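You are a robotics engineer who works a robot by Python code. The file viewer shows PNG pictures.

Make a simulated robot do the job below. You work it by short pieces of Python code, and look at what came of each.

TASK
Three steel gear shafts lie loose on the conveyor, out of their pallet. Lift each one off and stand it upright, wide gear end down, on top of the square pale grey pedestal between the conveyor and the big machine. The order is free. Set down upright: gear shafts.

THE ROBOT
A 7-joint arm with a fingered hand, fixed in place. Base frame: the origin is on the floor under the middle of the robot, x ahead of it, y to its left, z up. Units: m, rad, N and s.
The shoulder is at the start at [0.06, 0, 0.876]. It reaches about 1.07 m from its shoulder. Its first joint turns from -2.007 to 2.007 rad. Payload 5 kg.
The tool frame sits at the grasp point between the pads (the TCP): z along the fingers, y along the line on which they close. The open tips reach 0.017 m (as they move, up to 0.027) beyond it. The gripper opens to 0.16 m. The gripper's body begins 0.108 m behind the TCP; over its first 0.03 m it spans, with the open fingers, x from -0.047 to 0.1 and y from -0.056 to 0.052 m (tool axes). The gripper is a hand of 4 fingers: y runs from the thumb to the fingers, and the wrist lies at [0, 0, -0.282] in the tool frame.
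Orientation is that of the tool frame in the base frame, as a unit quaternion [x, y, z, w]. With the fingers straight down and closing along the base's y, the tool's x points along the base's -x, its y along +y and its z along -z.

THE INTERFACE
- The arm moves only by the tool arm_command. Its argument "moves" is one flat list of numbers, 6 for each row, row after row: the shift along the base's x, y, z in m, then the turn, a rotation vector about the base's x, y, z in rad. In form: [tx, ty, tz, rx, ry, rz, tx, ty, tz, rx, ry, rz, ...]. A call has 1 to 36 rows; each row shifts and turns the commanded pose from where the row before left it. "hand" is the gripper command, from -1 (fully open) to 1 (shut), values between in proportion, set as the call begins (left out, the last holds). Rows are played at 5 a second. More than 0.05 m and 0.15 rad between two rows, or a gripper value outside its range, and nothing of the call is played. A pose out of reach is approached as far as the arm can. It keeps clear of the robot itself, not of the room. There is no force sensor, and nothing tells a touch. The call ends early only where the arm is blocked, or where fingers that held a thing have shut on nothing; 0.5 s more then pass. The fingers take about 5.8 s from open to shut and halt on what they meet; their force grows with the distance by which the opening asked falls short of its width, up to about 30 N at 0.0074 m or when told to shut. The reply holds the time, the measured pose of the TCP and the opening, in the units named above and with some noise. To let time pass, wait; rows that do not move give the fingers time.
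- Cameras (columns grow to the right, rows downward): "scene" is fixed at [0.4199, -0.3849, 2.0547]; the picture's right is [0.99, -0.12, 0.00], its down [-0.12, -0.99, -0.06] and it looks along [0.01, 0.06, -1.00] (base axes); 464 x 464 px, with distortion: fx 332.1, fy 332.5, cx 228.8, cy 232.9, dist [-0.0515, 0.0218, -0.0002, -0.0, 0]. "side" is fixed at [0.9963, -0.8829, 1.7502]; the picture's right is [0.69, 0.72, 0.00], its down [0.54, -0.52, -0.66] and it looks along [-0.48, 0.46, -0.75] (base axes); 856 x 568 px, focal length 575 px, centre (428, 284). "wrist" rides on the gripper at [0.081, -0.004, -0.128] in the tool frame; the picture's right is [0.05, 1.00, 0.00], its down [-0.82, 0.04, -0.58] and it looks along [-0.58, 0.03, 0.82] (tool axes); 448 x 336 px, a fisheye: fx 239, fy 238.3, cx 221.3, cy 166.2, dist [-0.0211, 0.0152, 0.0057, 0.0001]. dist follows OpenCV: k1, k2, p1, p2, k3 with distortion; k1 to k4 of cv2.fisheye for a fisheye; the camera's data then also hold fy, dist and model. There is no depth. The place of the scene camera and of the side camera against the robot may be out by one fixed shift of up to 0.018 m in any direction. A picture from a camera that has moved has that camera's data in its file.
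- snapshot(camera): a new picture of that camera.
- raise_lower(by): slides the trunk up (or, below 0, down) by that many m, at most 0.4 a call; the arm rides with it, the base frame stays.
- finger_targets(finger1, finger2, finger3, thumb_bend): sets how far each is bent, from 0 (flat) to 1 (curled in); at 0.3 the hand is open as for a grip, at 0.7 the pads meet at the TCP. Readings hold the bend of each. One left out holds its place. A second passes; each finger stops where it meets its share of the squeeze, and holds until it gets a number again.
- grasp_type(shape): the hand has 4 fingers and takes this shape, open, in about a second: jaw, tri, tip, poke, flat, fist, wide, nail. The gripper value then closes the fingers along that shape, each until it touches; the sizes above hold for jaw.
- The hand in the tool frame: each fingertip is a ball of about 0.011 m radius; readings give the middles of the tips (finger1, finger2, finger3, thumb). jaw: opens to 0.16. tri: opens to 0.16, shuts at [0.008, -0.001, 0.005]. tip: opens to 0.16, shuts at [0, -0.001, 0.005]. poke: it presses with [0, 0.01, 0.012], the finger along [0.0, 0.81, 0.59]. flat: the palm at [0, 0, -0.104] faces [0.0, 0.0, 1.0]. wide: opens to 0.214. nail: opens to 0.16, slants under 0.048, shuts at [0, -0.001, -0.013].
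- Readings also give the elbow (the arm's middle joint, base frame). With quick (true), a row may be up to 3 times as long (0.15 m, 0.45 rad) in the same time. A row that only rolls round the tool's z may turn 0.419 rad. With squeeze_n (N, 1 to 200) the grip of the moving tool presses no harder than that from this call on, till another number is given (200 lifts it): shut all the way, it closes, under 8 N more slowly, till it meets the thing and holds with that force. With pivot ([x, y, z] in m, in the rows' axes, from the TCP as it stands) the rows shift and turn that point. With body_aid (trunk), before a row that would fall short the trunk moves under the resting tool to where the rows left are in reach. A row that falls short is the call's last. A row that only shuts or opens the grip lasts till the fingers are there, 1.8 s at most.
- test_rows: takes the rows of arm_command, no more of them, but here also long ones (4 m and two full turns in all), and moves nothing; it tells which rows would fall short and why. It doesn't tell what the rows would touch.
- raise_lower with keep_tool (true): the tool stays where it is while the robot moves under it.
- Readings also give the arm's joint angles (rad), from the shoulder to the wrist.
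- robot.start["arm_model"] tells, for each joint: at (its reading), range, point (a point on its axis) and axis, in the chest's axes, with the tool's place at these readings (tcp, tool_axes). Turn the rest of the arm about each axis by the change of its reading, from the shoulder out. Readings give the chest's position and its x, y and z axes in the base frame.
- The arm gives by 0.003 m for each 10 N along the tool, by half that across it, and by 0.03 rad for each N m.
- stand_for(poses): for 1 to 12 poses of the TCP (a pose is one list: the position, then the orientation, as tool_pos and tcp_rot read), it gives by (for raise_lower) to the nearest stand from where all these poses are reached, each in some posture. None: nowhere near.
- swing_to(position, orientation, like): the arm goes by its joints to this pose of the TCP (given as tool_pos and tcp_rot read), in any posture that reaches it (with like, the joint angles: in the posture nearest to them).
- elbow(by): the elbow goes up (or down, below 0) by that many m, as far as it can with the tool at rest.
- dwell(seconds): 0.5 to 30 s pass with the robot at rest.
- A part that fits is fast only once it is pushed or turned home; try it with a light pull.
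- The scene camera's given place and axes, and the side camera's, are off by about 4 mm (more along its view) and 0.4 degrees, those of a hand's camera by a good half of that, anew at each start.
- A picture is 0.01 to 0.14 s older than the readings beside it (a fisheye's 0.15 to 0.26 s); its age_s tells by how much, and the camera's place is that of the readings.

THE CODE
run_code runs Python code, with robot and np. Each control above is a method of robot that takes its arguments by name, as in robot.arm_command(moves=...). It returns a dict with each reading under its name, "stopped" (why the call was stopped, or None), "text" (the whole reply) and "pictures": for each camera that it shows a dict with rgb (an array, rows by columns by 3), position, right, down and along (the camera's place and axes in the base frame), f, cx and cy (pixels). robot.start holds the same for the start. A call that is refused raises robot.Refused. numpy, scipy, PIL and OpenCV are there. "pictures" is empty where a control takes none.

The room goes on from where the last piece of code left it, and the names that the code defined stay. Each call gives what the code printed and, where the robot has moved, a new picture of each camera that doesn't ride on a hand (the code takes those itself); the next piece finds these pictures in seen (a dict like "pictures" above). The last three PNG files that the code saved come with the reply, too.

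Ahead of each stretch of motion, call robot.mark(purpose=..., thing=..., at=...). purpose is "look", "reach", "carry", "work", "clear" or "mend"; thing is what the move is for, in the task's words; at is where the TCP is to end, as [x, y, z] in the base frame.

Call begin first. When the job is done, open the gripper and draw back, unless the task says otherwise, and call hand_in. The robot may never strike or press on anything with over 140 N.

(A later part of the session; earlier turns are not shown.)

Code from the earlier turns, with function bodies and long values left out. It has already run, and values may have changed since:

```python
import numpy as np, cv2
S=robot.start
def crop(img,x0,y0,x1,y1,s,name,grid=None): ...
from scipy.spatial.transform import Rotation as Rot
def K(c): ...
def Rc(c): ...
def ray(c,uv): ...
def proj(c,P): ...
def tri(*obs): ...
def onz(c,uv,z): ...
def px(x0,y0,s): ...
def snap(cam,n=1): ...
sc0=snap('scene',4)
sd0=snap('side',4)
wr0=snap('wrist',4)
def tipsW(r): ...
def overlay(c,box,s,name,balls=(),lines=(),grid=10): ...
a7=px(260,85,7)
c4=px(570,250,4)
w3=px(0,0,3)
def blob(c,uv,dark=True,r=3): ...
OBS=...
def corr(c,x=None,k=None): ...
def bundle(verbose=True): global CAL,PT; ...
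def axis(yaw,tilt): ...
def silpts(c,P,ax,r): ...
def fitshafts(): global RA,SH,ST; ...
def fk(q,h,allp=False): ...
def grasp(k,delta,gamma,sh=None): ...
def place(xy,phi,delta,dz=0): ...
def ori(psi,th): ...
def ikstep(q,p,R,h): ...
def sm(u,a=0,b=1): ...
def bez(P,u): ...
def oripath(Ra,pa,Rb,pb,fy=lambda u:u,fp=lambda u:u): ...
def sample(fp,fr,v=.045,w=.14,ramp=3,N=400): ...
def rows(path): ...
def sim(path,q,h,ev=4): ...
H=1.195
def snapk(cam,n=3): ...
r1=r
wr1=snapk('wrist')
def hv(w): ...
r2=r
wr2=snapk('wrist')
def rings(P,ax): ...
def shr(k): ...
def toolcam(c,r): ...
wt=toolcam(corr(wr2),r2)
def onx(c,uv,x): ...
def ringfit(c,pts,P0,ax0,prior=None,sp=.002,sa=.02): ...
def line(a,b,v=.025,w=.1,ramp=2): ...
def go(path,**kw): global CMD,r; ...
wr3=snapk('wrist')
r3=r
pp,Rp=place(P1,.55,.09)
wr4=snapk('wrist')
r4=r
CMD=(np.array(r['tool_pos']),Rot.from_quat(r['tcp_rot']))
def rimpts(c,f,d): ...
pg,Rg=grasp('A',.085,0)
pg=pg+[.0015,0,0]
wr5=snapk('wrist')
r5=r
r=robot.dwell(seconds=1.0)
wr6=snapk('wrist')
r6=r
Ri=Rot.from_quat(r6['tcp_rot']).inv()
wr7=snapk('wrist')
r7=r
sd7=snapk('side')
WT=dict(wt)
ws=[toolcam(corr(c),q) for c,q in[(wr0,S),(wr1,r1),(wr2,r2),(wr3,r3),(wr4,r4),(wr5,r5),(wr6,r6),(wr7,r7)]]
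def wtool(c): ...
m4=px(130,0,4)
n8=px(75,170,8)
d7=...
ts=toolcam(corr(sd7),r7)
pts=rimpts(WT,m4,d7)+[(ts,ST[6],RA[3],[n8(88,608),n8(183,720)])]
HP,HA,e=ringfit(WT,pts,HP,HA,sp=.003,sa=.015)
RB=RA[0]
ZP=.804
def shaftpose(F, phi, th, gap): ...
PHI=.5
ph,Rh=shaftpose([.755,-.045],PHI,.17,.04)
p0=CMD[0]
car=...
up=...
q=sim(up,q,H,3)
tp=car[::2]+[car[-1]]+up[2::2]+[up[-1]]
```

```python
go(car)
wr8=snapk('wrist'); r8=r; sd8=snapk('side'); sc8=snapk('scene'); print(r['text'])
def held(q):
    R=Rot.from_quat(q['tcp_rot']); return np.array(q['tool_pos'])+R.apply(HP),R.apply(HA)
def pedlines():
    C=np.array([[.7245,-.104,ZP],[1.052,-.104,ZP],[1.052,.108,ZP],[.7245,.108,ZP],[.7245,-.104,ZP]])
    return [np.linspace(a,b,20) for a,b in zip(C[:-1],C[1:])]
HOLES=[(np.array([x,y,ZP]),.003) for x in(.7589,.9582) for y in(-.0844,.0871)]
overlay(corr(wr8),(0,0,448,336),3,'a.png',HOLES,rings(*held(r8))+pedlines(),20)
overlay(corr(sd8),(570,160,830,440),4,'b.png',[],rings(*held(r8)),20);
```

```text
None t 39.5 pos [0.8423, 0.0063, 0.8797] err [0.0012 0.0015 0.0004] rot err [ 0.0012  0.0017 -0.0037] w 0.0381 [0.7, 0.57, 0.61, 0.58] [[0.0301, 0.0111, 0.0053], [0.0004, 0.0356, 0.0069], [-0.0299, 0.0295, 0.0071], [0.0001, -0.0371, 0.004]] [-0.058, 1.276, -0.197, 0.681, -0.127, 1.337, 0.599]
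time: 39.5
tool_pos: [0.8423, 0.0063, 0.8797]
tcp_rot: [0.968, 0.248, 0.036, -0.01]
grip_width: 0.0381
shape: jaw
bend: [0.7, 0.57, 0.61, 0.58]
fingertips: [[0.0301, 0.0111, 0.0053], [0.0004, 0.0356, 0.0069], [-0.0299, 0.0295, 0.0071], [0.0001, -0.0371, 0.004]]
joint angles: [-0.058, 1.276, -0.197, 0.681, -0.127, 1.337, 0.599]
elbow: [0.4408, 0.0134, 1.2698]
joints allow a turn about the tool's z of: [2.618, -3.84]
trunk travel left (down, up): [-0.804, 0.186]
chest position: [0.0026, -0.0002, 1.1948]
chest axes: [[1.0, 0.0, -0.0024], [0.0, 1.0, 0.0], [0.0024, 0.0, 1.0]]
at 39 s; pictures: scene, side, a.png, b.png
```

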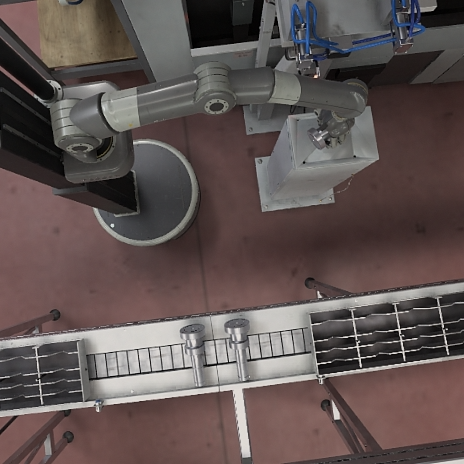

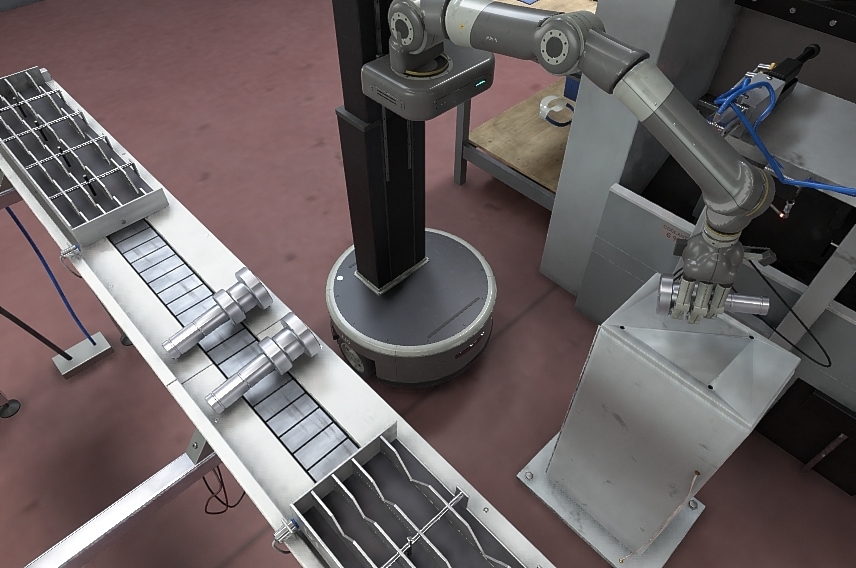

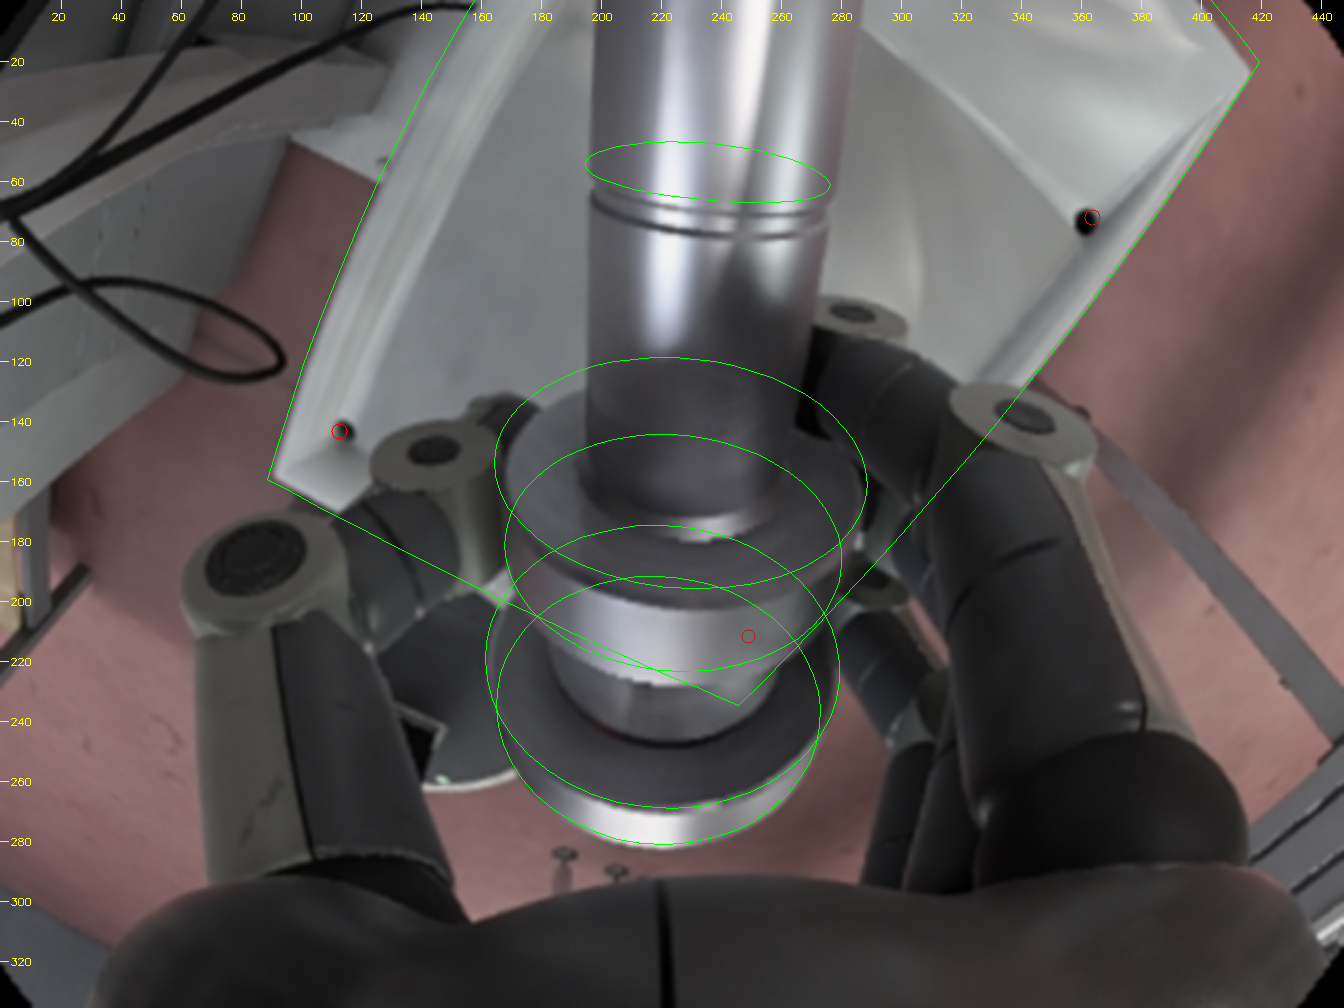

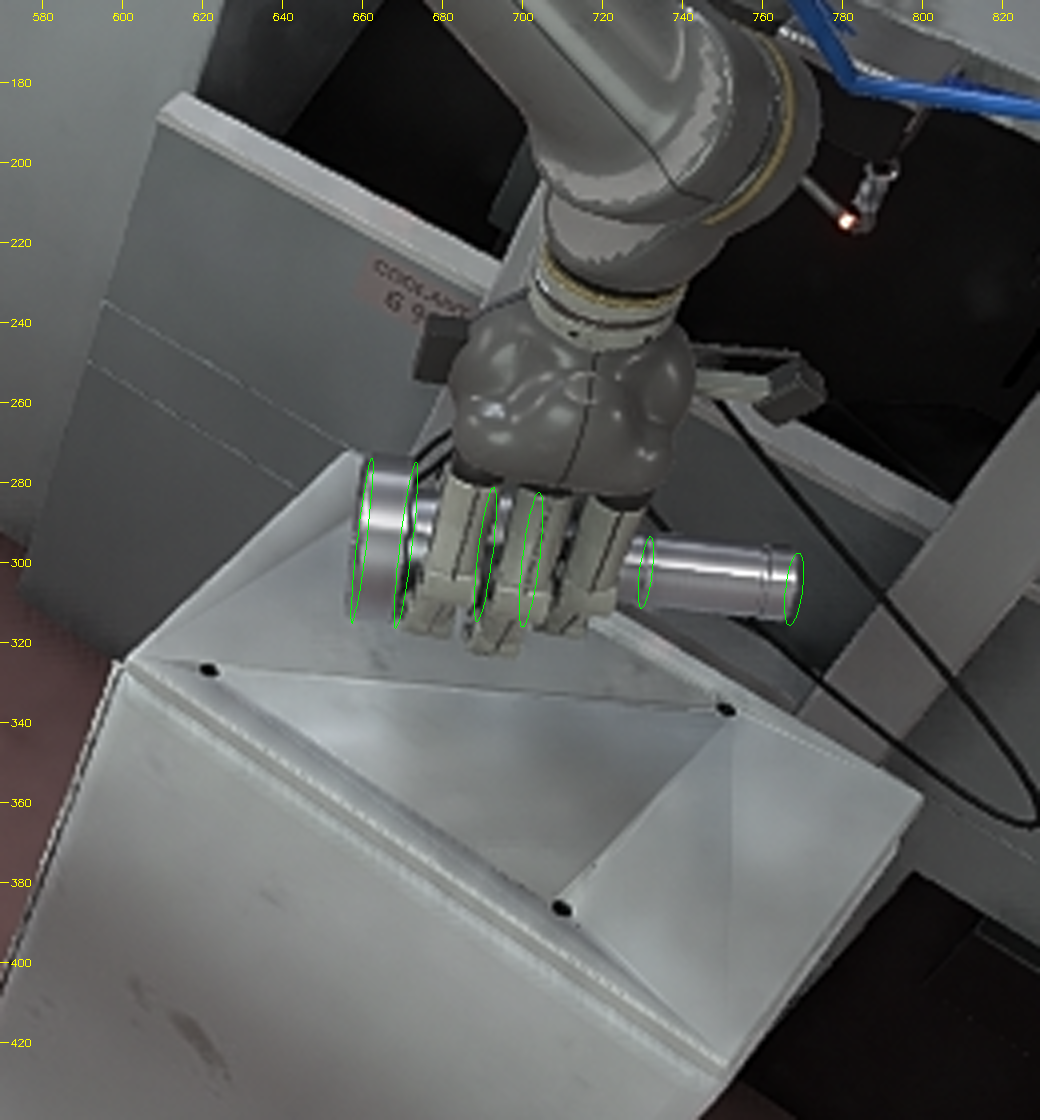

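```python
def wcam(c,q):
    # mean of the picture's own pose and the pose from the readings
    d=dict(c); R=Rot.from_quat(q['tcp_rot']); cc=corr(c)
    d['position']=np.array(c['position'])+.5*(np.array(q['tool_pos'])+R.apply(WT['position'])-cc['position']); return d
wr8m=wcam(wr8,r8); print(wr8m['position']-wr8['position'])
OBS['hNR'].append((wr8m,blob(wr8,w3(1086,221),r=7),1.))
OBS['hFL']=[(sc0,a7(264,246),.7),(sd0,c4(381,140),.7),(wr8m,w3(343,432),1.)]
OBS['cFL'].append((wr8m,w3(272,477),1.2)); OBS['cNR'].append((wr8m,w3(1251,70),1.5))
bundle(False); print({k:PT[k] for k in('hNL','hNR','hFR','hFL','cFL','cFR','cNR')})
crop(wr8['rgb'],130,0,330,290,4,'a.png',10)
crop(sd8['rgb'],645,260,785,335,8,'b.png',10);
```

```text
[0.0012 0.0007 0.0002]
{'hNL': array([ 0.7586, -0.0843,  0.8034]), 'hNR': array([ 0.9577, -0.0842,  0.8031]), 'hFR': array([0.9576, 0.0871, 0.8032]), 'hFL': array([0.7582, 0.0875, 0.8014]), 'cFL': array([0.7243, 0.1089, 0.8015]), 'cFR': array([1.0509, 0.1072, 0.8037]), 'cNR': array([ 1.0516, -0.104 ,  0.8013])}
at 39 s; pictures: a.png, b.png
```

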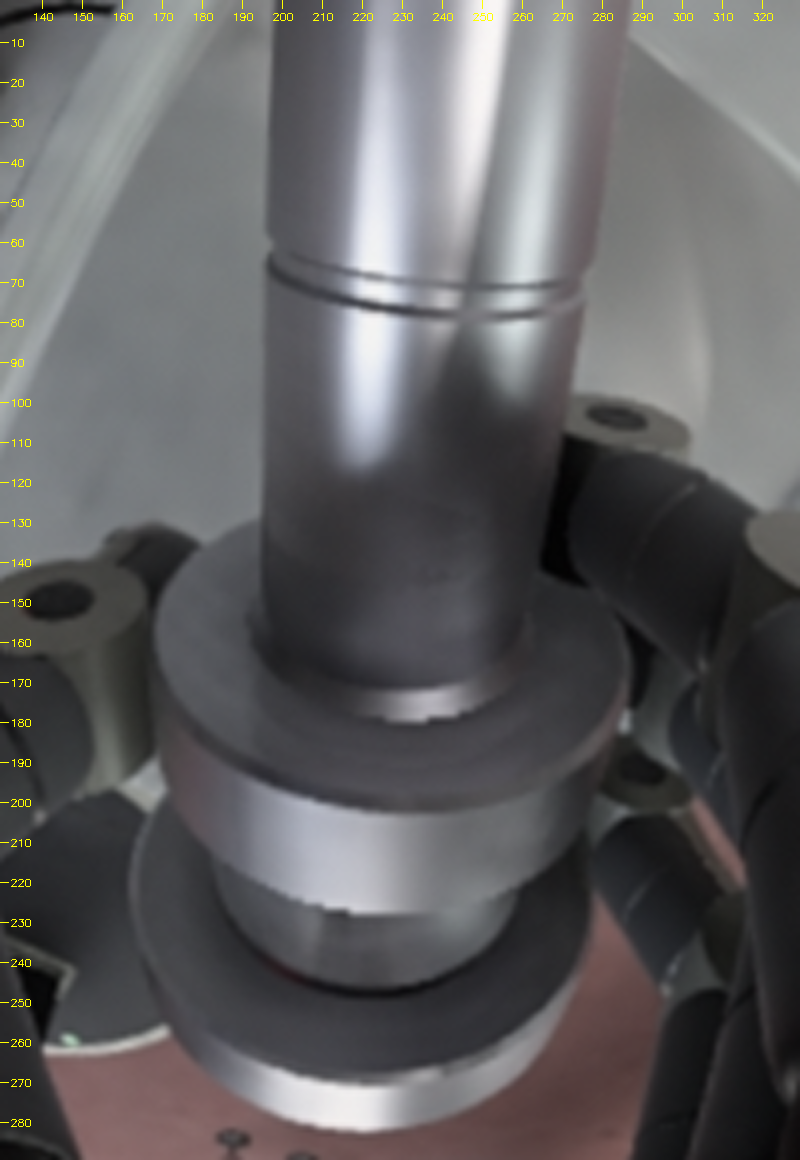

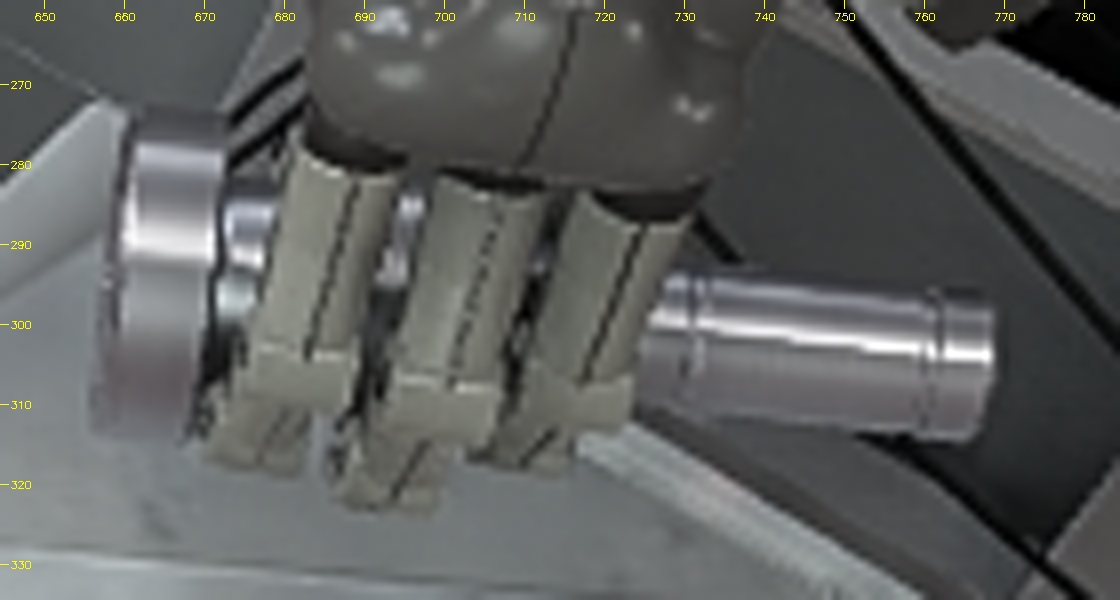

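```python
ZP=.803; o8=px(645,260,8)
d8={'g':[(272,250),(450,300),(585,285)],'t2':[(155,640),(250,765),(430,810),(570,757),(630,660)],'b2':[(230,868),(400,915),(530,875)],'t1':[(130,890),(220,1035),(370,1083),(520,1030),(594,910)],'b1':[(220,1080),(380,1131),(510,1085)]}
ts=toolcam(corr(sd8),r8)
HP,HA,e=ringfit(WT,rimpts(WT,m4,d8)+[(ts,ST[6],RA[3],[o8(990,296),o8(972,441)]),(ts,0,RA[0],[o8(135,105),o8(95,437)])],HP,HA,sp=.003,sa=.015); print(HP,HA,e)
def blend(f,v,w,ramp=3):
    p0,R_0=f(0); dp=CMD[0]-p0; dr=(CMD[1]*R_0.inv()).as_rotvec()
    return sample(lambda u:f(u)[0]+dp*(1-sm(u,0,.4)),lambda u:Rot.from_rotvec(dr*(1-sm(u,0,.4)))*f(u)[1],v,w,ramp,N=100)
F0=np.array([.755,-.045]); F1=np.array([.80,-.03])
pa=blend(lambda u:shaftpose(F0+(F1-F0)*u,PHI,.17+.7*u,.003+.038*(1-sm(u,0,.4))),.012,.08)
print(len(pa)-1,robot.test_rows(moves=rows(pa))['text'])
go(pa)
def look(box=(570,160,830,440)):
    global wl,sl,rl
    wl=snapk('wrist'); sl=snapk('side'); rl=r
    overlay(wtool(wl),(60,0,400,300),3,'a.png',[],rings(HP,HA),20)
    overlay(corr(sl),box,4,'b.png',[],rings(*held(r)),20)
look(); print(r['chest axes'],r['elbow'])
```

```text
[-0.0649  0.002  -0.0101] [ 0.9951  0.0128 -0.0977] [-1.3 -1.7 -0.7 -3.1 -0.7  2.  -2.2 -1.   2.5  2.1  0.5  0.4 -0.9 -0.3
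 -2.7 -0.5 -1.   0.5  1.4 -2.2  0.2 -2.2 -0.7 -0.3 -0.   0.2 -0.4 -0.3]
12 every row is in reach
fingertips at the last pose, as now bent (base frame): [[0.883, 0.006, 0.888], [0.877, -0.026, 0.867], [0.855, -0.031, 0.846], [0.84, 0.037, 0.868]]
None t 42.3 pos [0.8587, -0.0038, 0.8864] err [ 0.0044 -0.0067  0.0155] rot err [-0.0002 -0.0261  0.0019] w 0.0086 [0.78, 0.7, 0.7, 0.72] [[0.0299, -0.0114, 0.0003], [-0.0004, 0.0118, 0.0036], [-0.0305, 0.0114, 0.0058], [-0.0001, -0.0059, -0.0035]] [0.56, 1.133, 0.621, 1.443, 0.389, 0.129, 0.187]
[[1.0, -0.0004, -0.0004], [0.0004, 1.0, 0.0004], [0.0004, -0.0004, 1.0]] [0.3813, -0.1712, 1.3331]
at 42 s; pictures: scene, side, a.png, b.png
```

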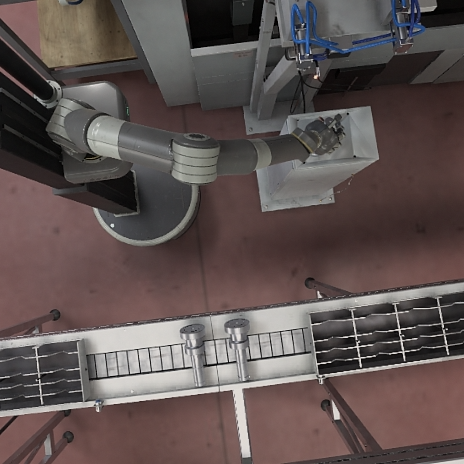

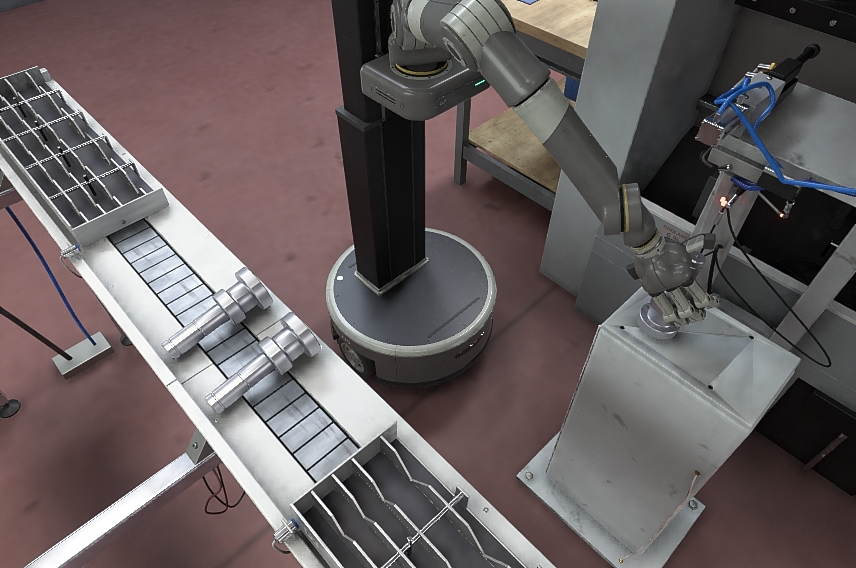

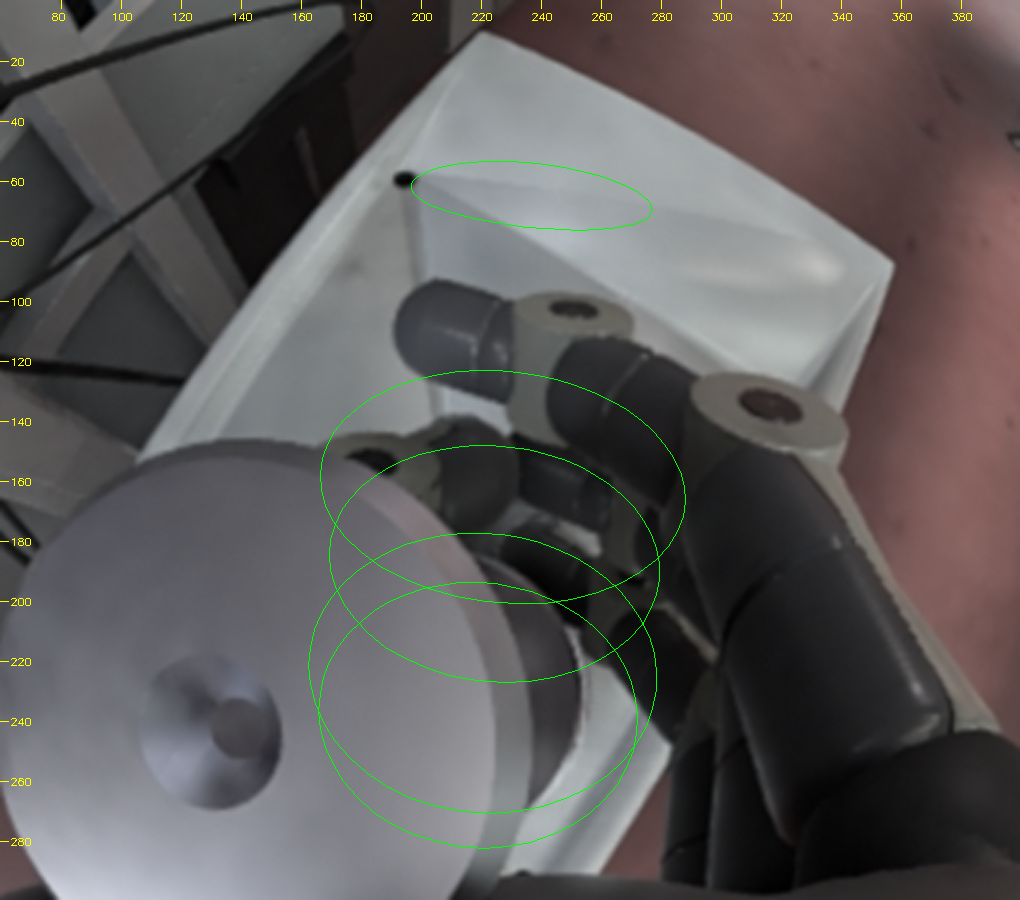

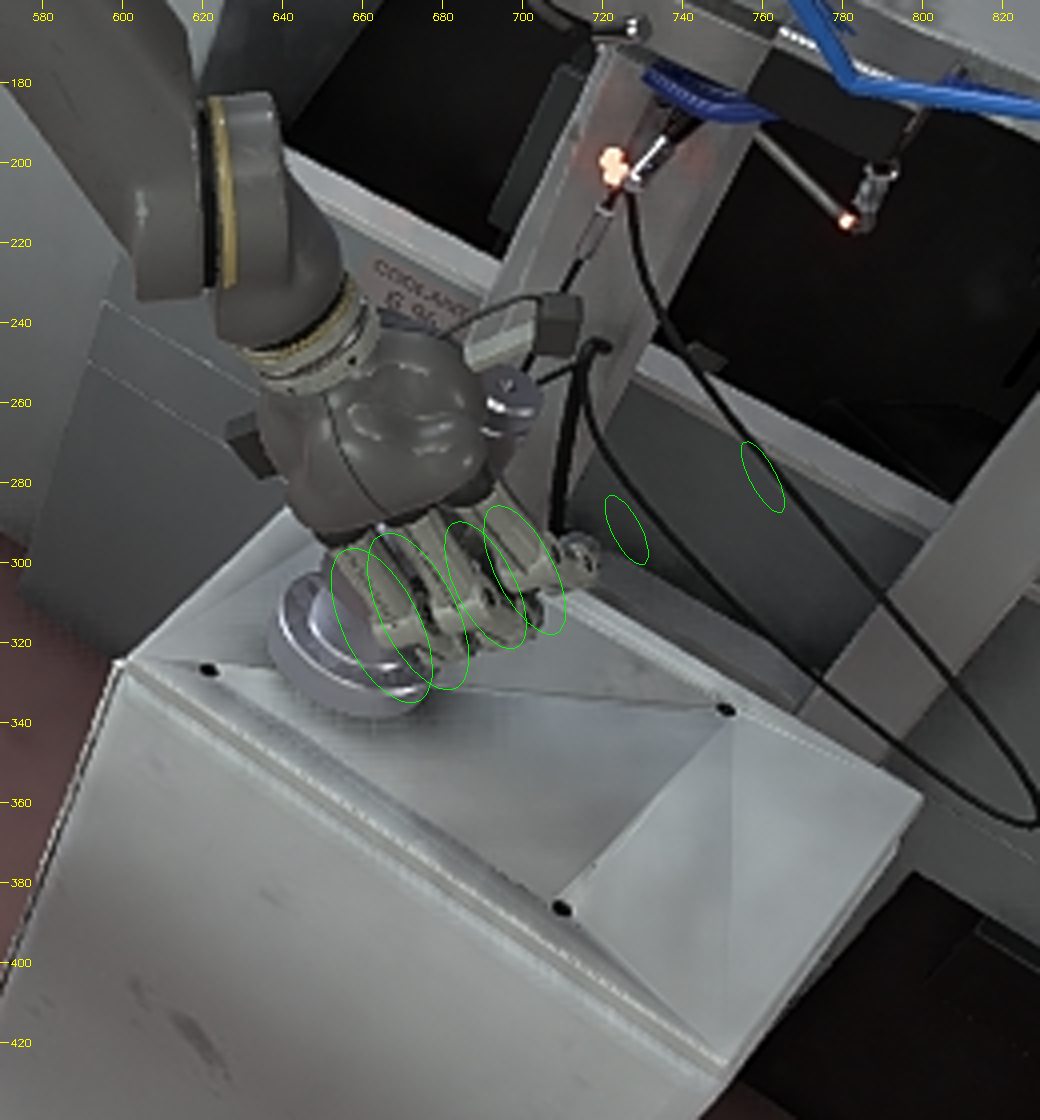

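```python
r9=r
print(wl['position'],np.array(r['tool_pos'])+Rot.from_quat(r['tcp_rot']).apply(WT['position']))
s_=robot.snapshot(camera='wrist'); print({k:v for k,v in s_.items() if k!='pictures'})
sc9=snapk('scene'); wl=snapk('wrist'); sl=snapk('side')
crop(np.clip(sc9['rgb']*1.5,0,255).astype(np.uint8),280,95,385,180,10,'a.png',10)
crop(np.clip(sl['rgb']*1.4,0,255).astype(np.uint8),610,220,740,350,8,'b.png',10)
crop(np.clip(wl['rgb']*1.4,0,255).astype(np.uint8),0,0,448,336,3,'c.png',20);
```

```text
[ 0.8241 -0.0143  1.0351] [ 0.8256 -0.0138  1.0341]
{'stopped': None, 'text': 'taken', 'taken': ''}
at 42 s; pictures: a.png, b.png, c.png
```

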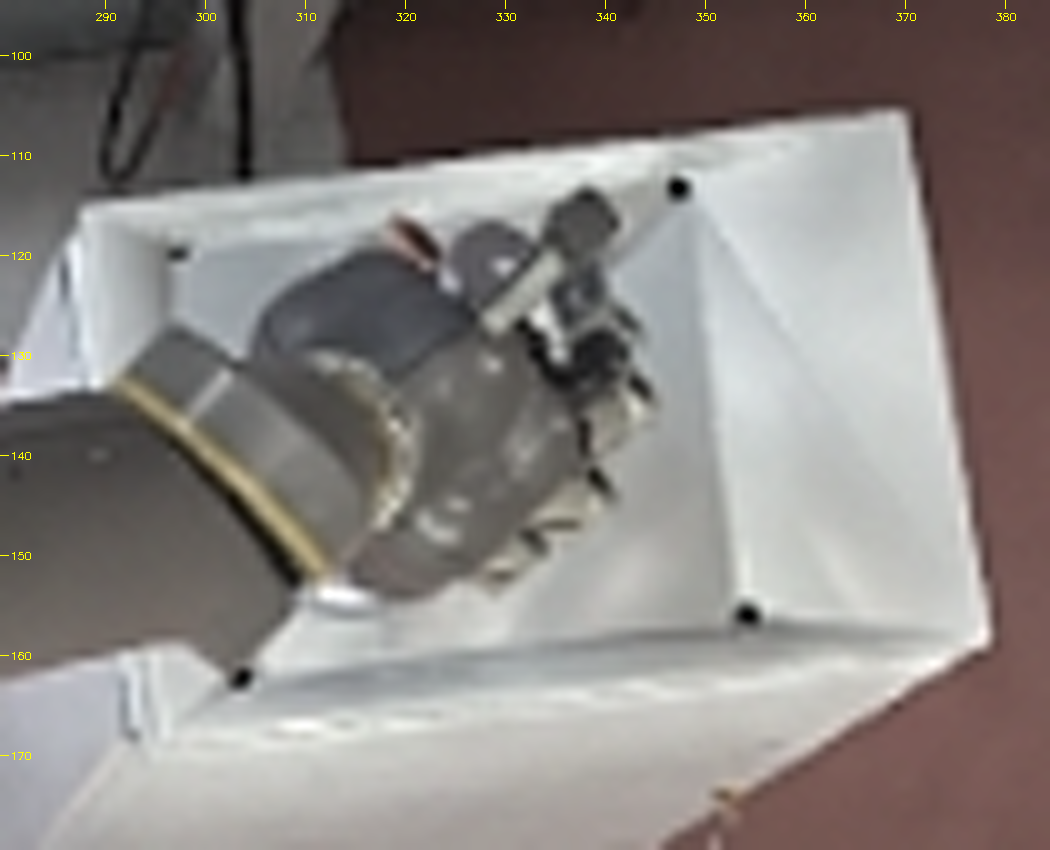

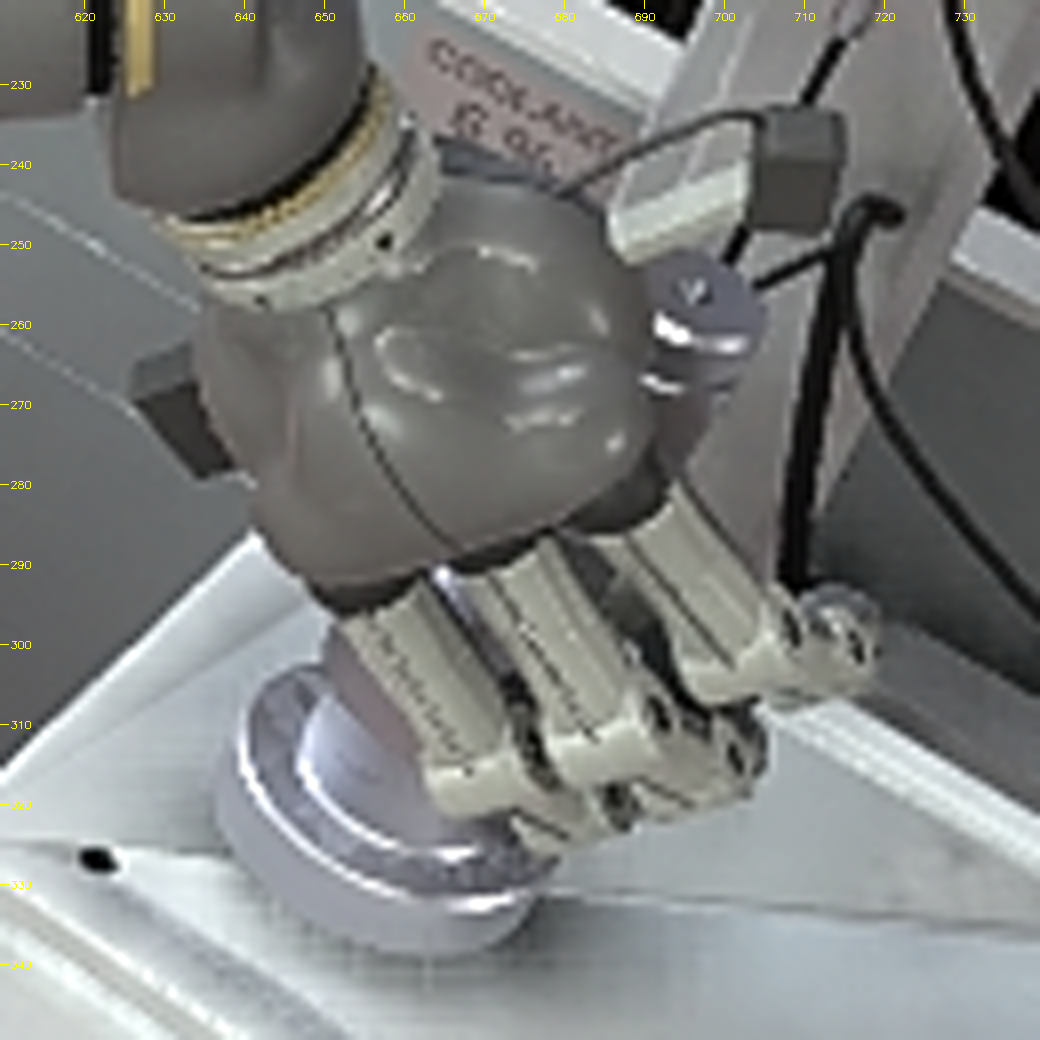

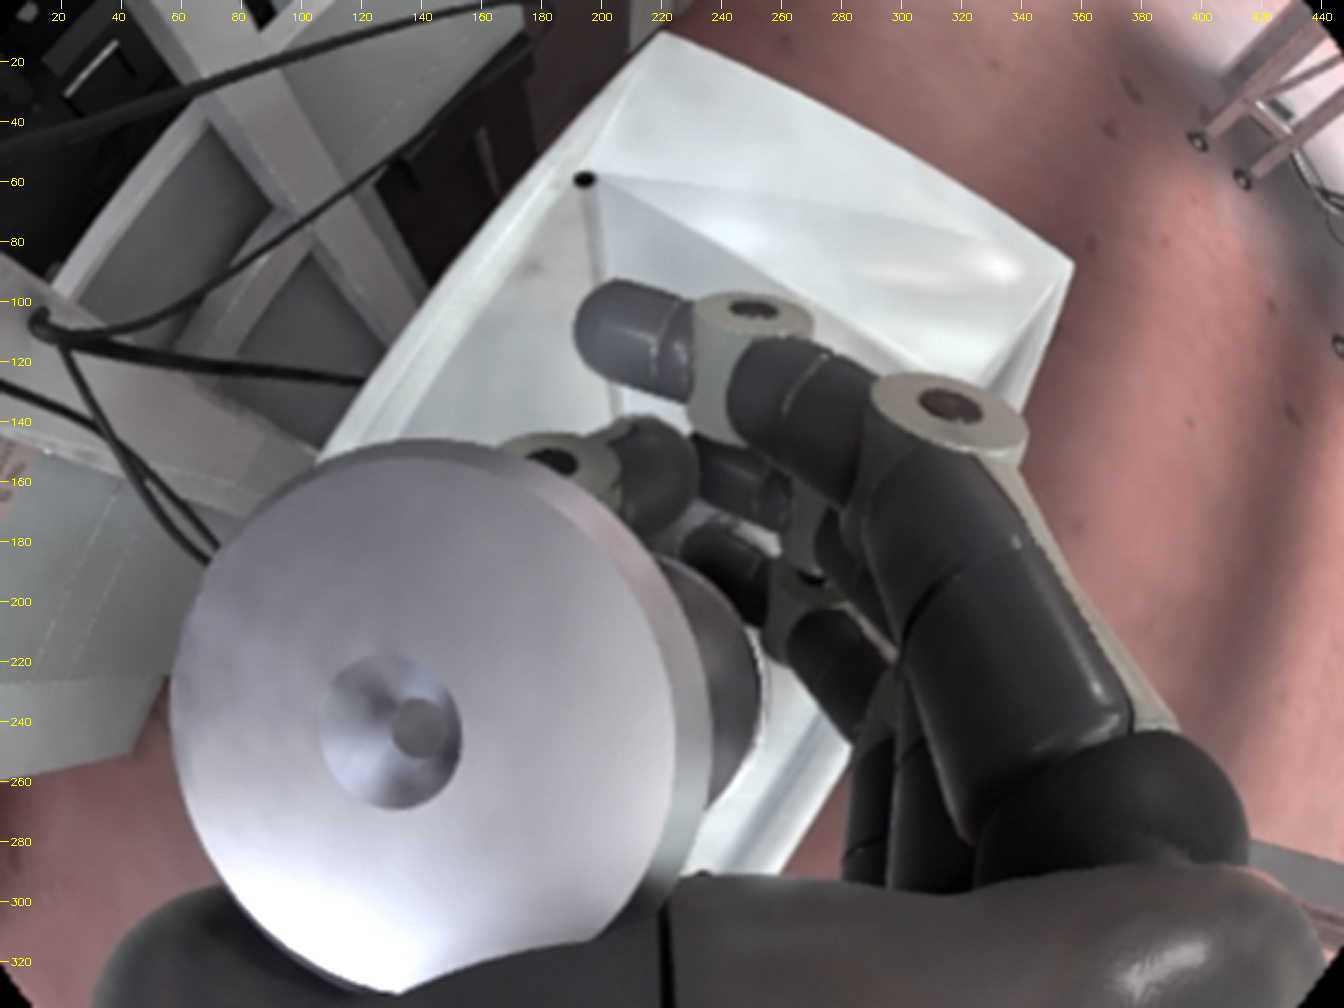

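```python
u8=px(610,220,8); v10=px(280,95,10)
cw=corr(wcam(wl,r9)); cd=corr(sl); cs=corr(sc9)
tip=tri((cw,w3(392,730)),(cd,u8(697,289)),(cs,v10(500,267))); print(tip)
pts=[(cd,0,RA[0],[u8(215,810),u8(280,895),u8(420,955),u8(515,925)]),(cd,ST[1],RA[0],[u8(290,665),u8(237,740),u8(300,845),u8(460,908)]),(cw,ST[6],RA[3]-.001,[w3(170,700),w3(420,455),w3(675,740),w3(300,960)]),(cd,ST[6],RA[3]-.001,[u8(767,315),u8(720,347),u8(665,325)]),(cs,ST[1],RA[0],[v10(345,603)])]
P,a,e=ringfit(cd,pts,np.array([.81,-.01,.803]),np.array([0,0,1.]),sp=.03,sa=.3); print(P,a,e,P+a*ST[6])
R9=Rot.from_quat(r9['tcp_rot']); print('tool',R9.inv().apply(P-r9['tool_pos']),R9.inv().apply(a),R9.inv().apply(P+a*ST[6]-r9['tool_pos']))
overlay(cd,(610,220,740,350),8,'b.png',[(t,.011) for t in tipsW(r9)],rings(P,a))
print(proj(cw,PT['hFR']),w3(585,180))
print(fk(np.array(r9['joint angles']),1.195)[0],r9['text'])
```

```text
(array([ 0.8123, -0.006 ,  0.9996]), [array([-7.3,  5.7]), array([0.3, 0.6]), array([0.1, 0.1])])
[ 0.8028 -0.0259  0.805 ] [0.0501 0.1063 0.9931] [-0.5 -1.3 -0.4  0.5  0.8  0.4 -0.1  0.1 -1.4  0.4 -0.5  0.6  0.5 -1.
 -1.5  1.2 -0.2 -0.5  0.1  0.1 -0.4] [ 0.8124 -0.0055  0.9958]
tool [-0.0997 -0.0098  0.0143] [ 0.7767 -0.0465 -0.6281] [ 0.0495 -0.0187 -0.1064]
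[[194.9737  60.4017]] (194.5, 59.5)
[ 0.858  -0.0033  0.887 ] time: 42.3
tool_pos: [0.8587, -0.0038, 0.8864]
tcp_rot: [0.891, 0.237, 0.377, -0.088]
grip_width: 0.0086
shape: jaw
bend: [0.78, 0.7, 0.7, 0.72]
fingertips: [[0.0299, -0.0114, 0.0003], [-0.0004, 0.0118, 0.0036], [-0.0305, 0.0114, 0.0058], [-0.0001, -0.0059, -0.0035]]
joint angles: [0.56, 1.133, 0.621, 1.443, 0.389, 0.129, 0.187]
elbow: [0.3813, -0.1712, 1.3331]
joints allow a turn about the tool's z of: [3.491, -4.538]
trunk travel left (down, up): [-0.804, 0.186]
chest position: [0.0007, -0.0008, 1.1945]
chest axes: [[1.0, -0.0004, -0.0004], [0.0004, 1.0, 0.0004], [0.0004, -0.0004, 1.0]]
at 42 s; pictures: b.png
```

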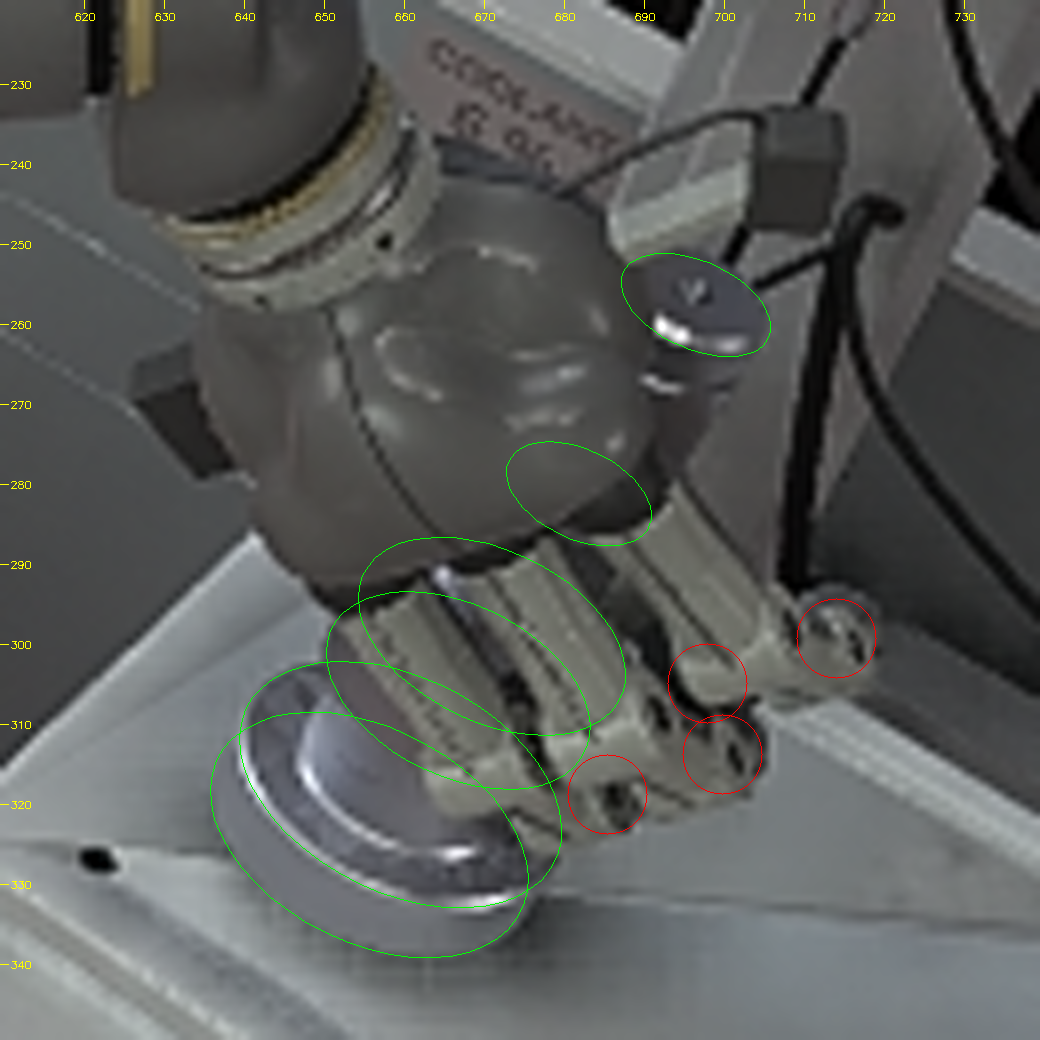

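```python
def fkw(q):
    p,R=fk(np.array(q['joint angles']),0); A=np.array(q['chest axes']).T
    return A@p+q['chest position']
for n,q in dict(S=S,r1=r1,r2=r2,r3=r3,r5=r5,r6=r6,r7=r7,r8=r8,r9=r9).items(): print(n,np.array(q['tool_pos'])-fkw(q),q['chest position'],q['chest axes'][2])
PA,AA=P,a
r=robot.dwell(seconds=.5); print(r['text']); print(CMD[0],CMD[1].as_quat())
qq,e=ikstep(np.array(r['joint angles']),CMD[0],CMD[1],1.1945); print(qq-r['joint angles'],e)
sim(pa,np.array(r8['joint angles']),H,2)
```

```text
S [-0.001  -0.0009  0.0008] [0.0, 0.0002, 0.8751] [0.0001, 0.0, 1.0]
r1 [ 0.0004 -0.0008  0.0013] [0.0001, -0.0001, 1.1953] [0.0001, 0.0, 1.0]
r2 [ 0.0006 -0.0007  0.0005] [-0.0002, 0.0009, 1.1945] [0.0001, -0.0001, 1.0]
r3 [ 0.0007 -0.0004 -0.    ] [-0.0004, 0.0006, 1.1945] [0.0, -0.0004, 1.0]
r5 [ 0.0015 -0.0006  0.0006] [-0.0005, 0.0008, 1.1945] [-0.0001, -0.0002, 1.0]
r6 [ 0.     -0.0017  0.0008] [-0.0002, 0.0006, 1.1945] [0.0001, -0.0004, 1.0]
r7 [-0.0014  0.0001  0.    ] [-0.0001, -0.0025, 1.1951] [0.0, -0.0024, 1.0]
r8 [ 0.0006  0.0021 -0.0002] [0.0026, -0.0002, 1.1948] [0.0024, 0.0, 1.0]
r9 [0.0001 0.0005 0.0003] [0.0007, -0.0008, 1.1945] [0.0004, -0.0004, 1.0]
time: 42.8
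tool_pos: [0.8596, -0.0051, 0.887]
tcp_rot: [0.891, 0.235, 0.378, -0.088]
grip_width: 0.0054
shape: jaw
bend: [0.78, 0.7, 0.7, 0.72]
fingertips: [[0.0305, -0.0108, -0.0004], [-0.0004, 0.0118, 0.0036], [-0.0301, 0.0109, 0.006], [0.0, -0.0047, -0.003]]
joint angles: [0.564, 1.134, 0.627, 1.443, 0.389, 0.127, 0.187]
elbow: [0.3805, -0.1772, 1.328]
trunk travel left (down, up): [-0.804, 0.186]
chest position: [0.0009, -0.0009, 1.1944]
chest axes: [[1.0, 0.0, -0.0005], [0.0, 1.0, 0.0005], [0.0005, -0.0005, 1.0]]
[0.8543 0.0029 0.8709] [ 0.8961  0.235   0.3655 -0.0908]
[-0.0317  0.012  -0.0334 -0.0107  0.0046  0.0098  0.0142] 1.9290656917163748e-06
0 [0.841 0.005 0.879] [-0.06  1.29 -0.2   0.66 -0.13  1.34  0.6 ] 0.02 0.763  
2 [0.843 0.005 0.878] [-0.05  1.23 -0.17  0.78 -0.07  1.21  0.61] 0.09 0.751  
4 [0.847 0.006 0.861] [ 0.    1.16 -0.08  0.98  0.06  0.91  0.6 ] 0.16 0.725  
6 [0.85  0.005 0.86 ] [0.1  1.1  0.05 1.16 0.2  0.64 0.53] 0.13 0.695  
8 [0.852 0.005 0.866] [0.26 1.07 0.24 1.31 0.32 0.4  0.4 ] 0.12 0.667  
10 [0.854 0.003 0.87 ] [0.44 1.11 0.48 1.4  0.39 0.21 0.26] 0.11 0.647  
12 [0.854 0.003 0.871] [0.53 1.15 0.59 1.43 0.39 0.14 0.2 ] 0.04 0.64
at 43 s; pictures: scene, side
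```

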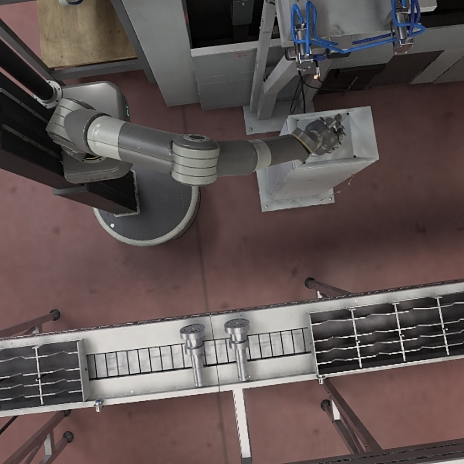

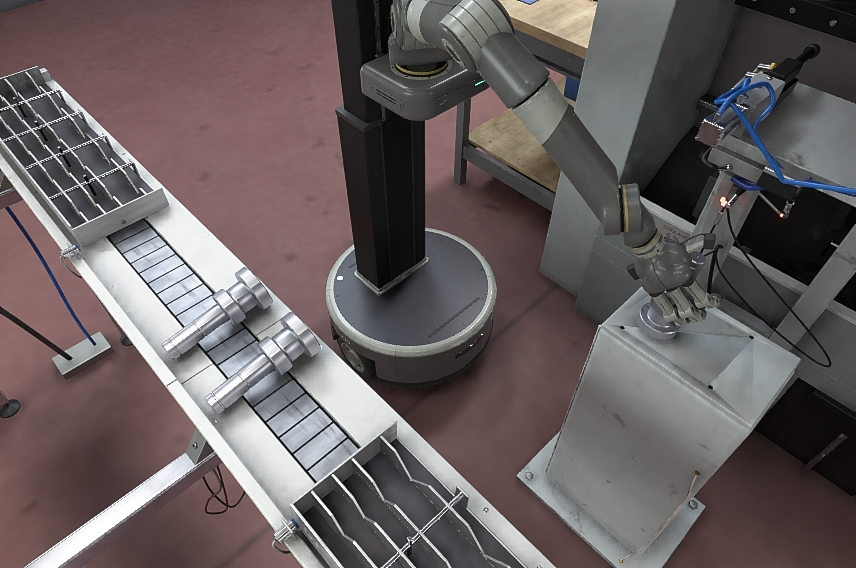

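```python
U=np.array([np.cos(PHI),np.sin(PHI),0])
tgt=(CMD[0]-.008*U+[0,0,.004],ori(PHI,.42))
pa=line(CMD,tgt,v=.01,w=.055)
print(robot.test_rows(moves=rows(pa))['text']); sim(pa,np.array(r['joint angles']),H,3)
robot.mark(purpose='mend',thing='left gear shaft',at=tgt[0].tolist())
go(pa); print(r['chest axes'],r['elbow'])
def look2(P=None,a=np.array([0,0,1.]),box=(540,200,800,420)):
    global wl,sl,scl,rl
    wl=snapk('wrist'); sl=snapk('side'); scl=snapk('scene'); rl=r
    L=rings(np.array(P),a) if P is not None else []
    overlay(corr(wl),(0,0,448,336),3,'a.png',[],L,20)
    overlay(corr(sl),box,4,'b.png',[],L,20)
look2([.8027,-.026,.802])
```

```text
every row is in reach
fingertips at the last pose, as now bent (base frame): [[0.853, 0.014, 0.904], [0.858, -0.01, 0.874], [0.847, -0.013, 0.846], [0.844, 0.002, 0.877]]
0 [0.854 0.003 0.871] [0.53 1.15 0.59 1.43 0.39 0.14 0.2 ] 0.03 0.64  
3 [0.852 0.002 0.872] [0.7  1.26 0.8  1.49 0.35 0.01 0.11] 0.1 0.627  
6 [0.849 0.    0.874] [ 0.89  1.49  1.04  1.54  0.22 -0.1  -0.01] 0.08 0.614  
9 [ 0.847 -0.001  0.875] [ 0.98  1.65  1.16  1.56  0.1  -0.12 -0.08] 0.03 0.61  
None t 45.1 pos [0.8523, -0.0066, 0.8842] err [ 0.005  -0.0057  0.0093] rot err [-0.0104 -0.0038 -0.0039] w 0.003 [0.76, 0.69, 0.73, 0.72] [[0.0298, -0.0069, 0.0025], [-0.0003, 0.0129, 0.0055], [-0.0303, 0.002, 0.0042], [0.0005, -0.006, -0.0019]] [0.976, 1.625, 1.161, 1.557, 0.099, -0.119, -0.059]
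[[1.0, 0.0001, -0.0001], [-0.0001, 1.0, 0.0001], [0.0001, -0.0001, 1.0]] [0.3068, -0.3009, 1.1603]
at 45 s; pictures: scene, side, a.png, b.png
```

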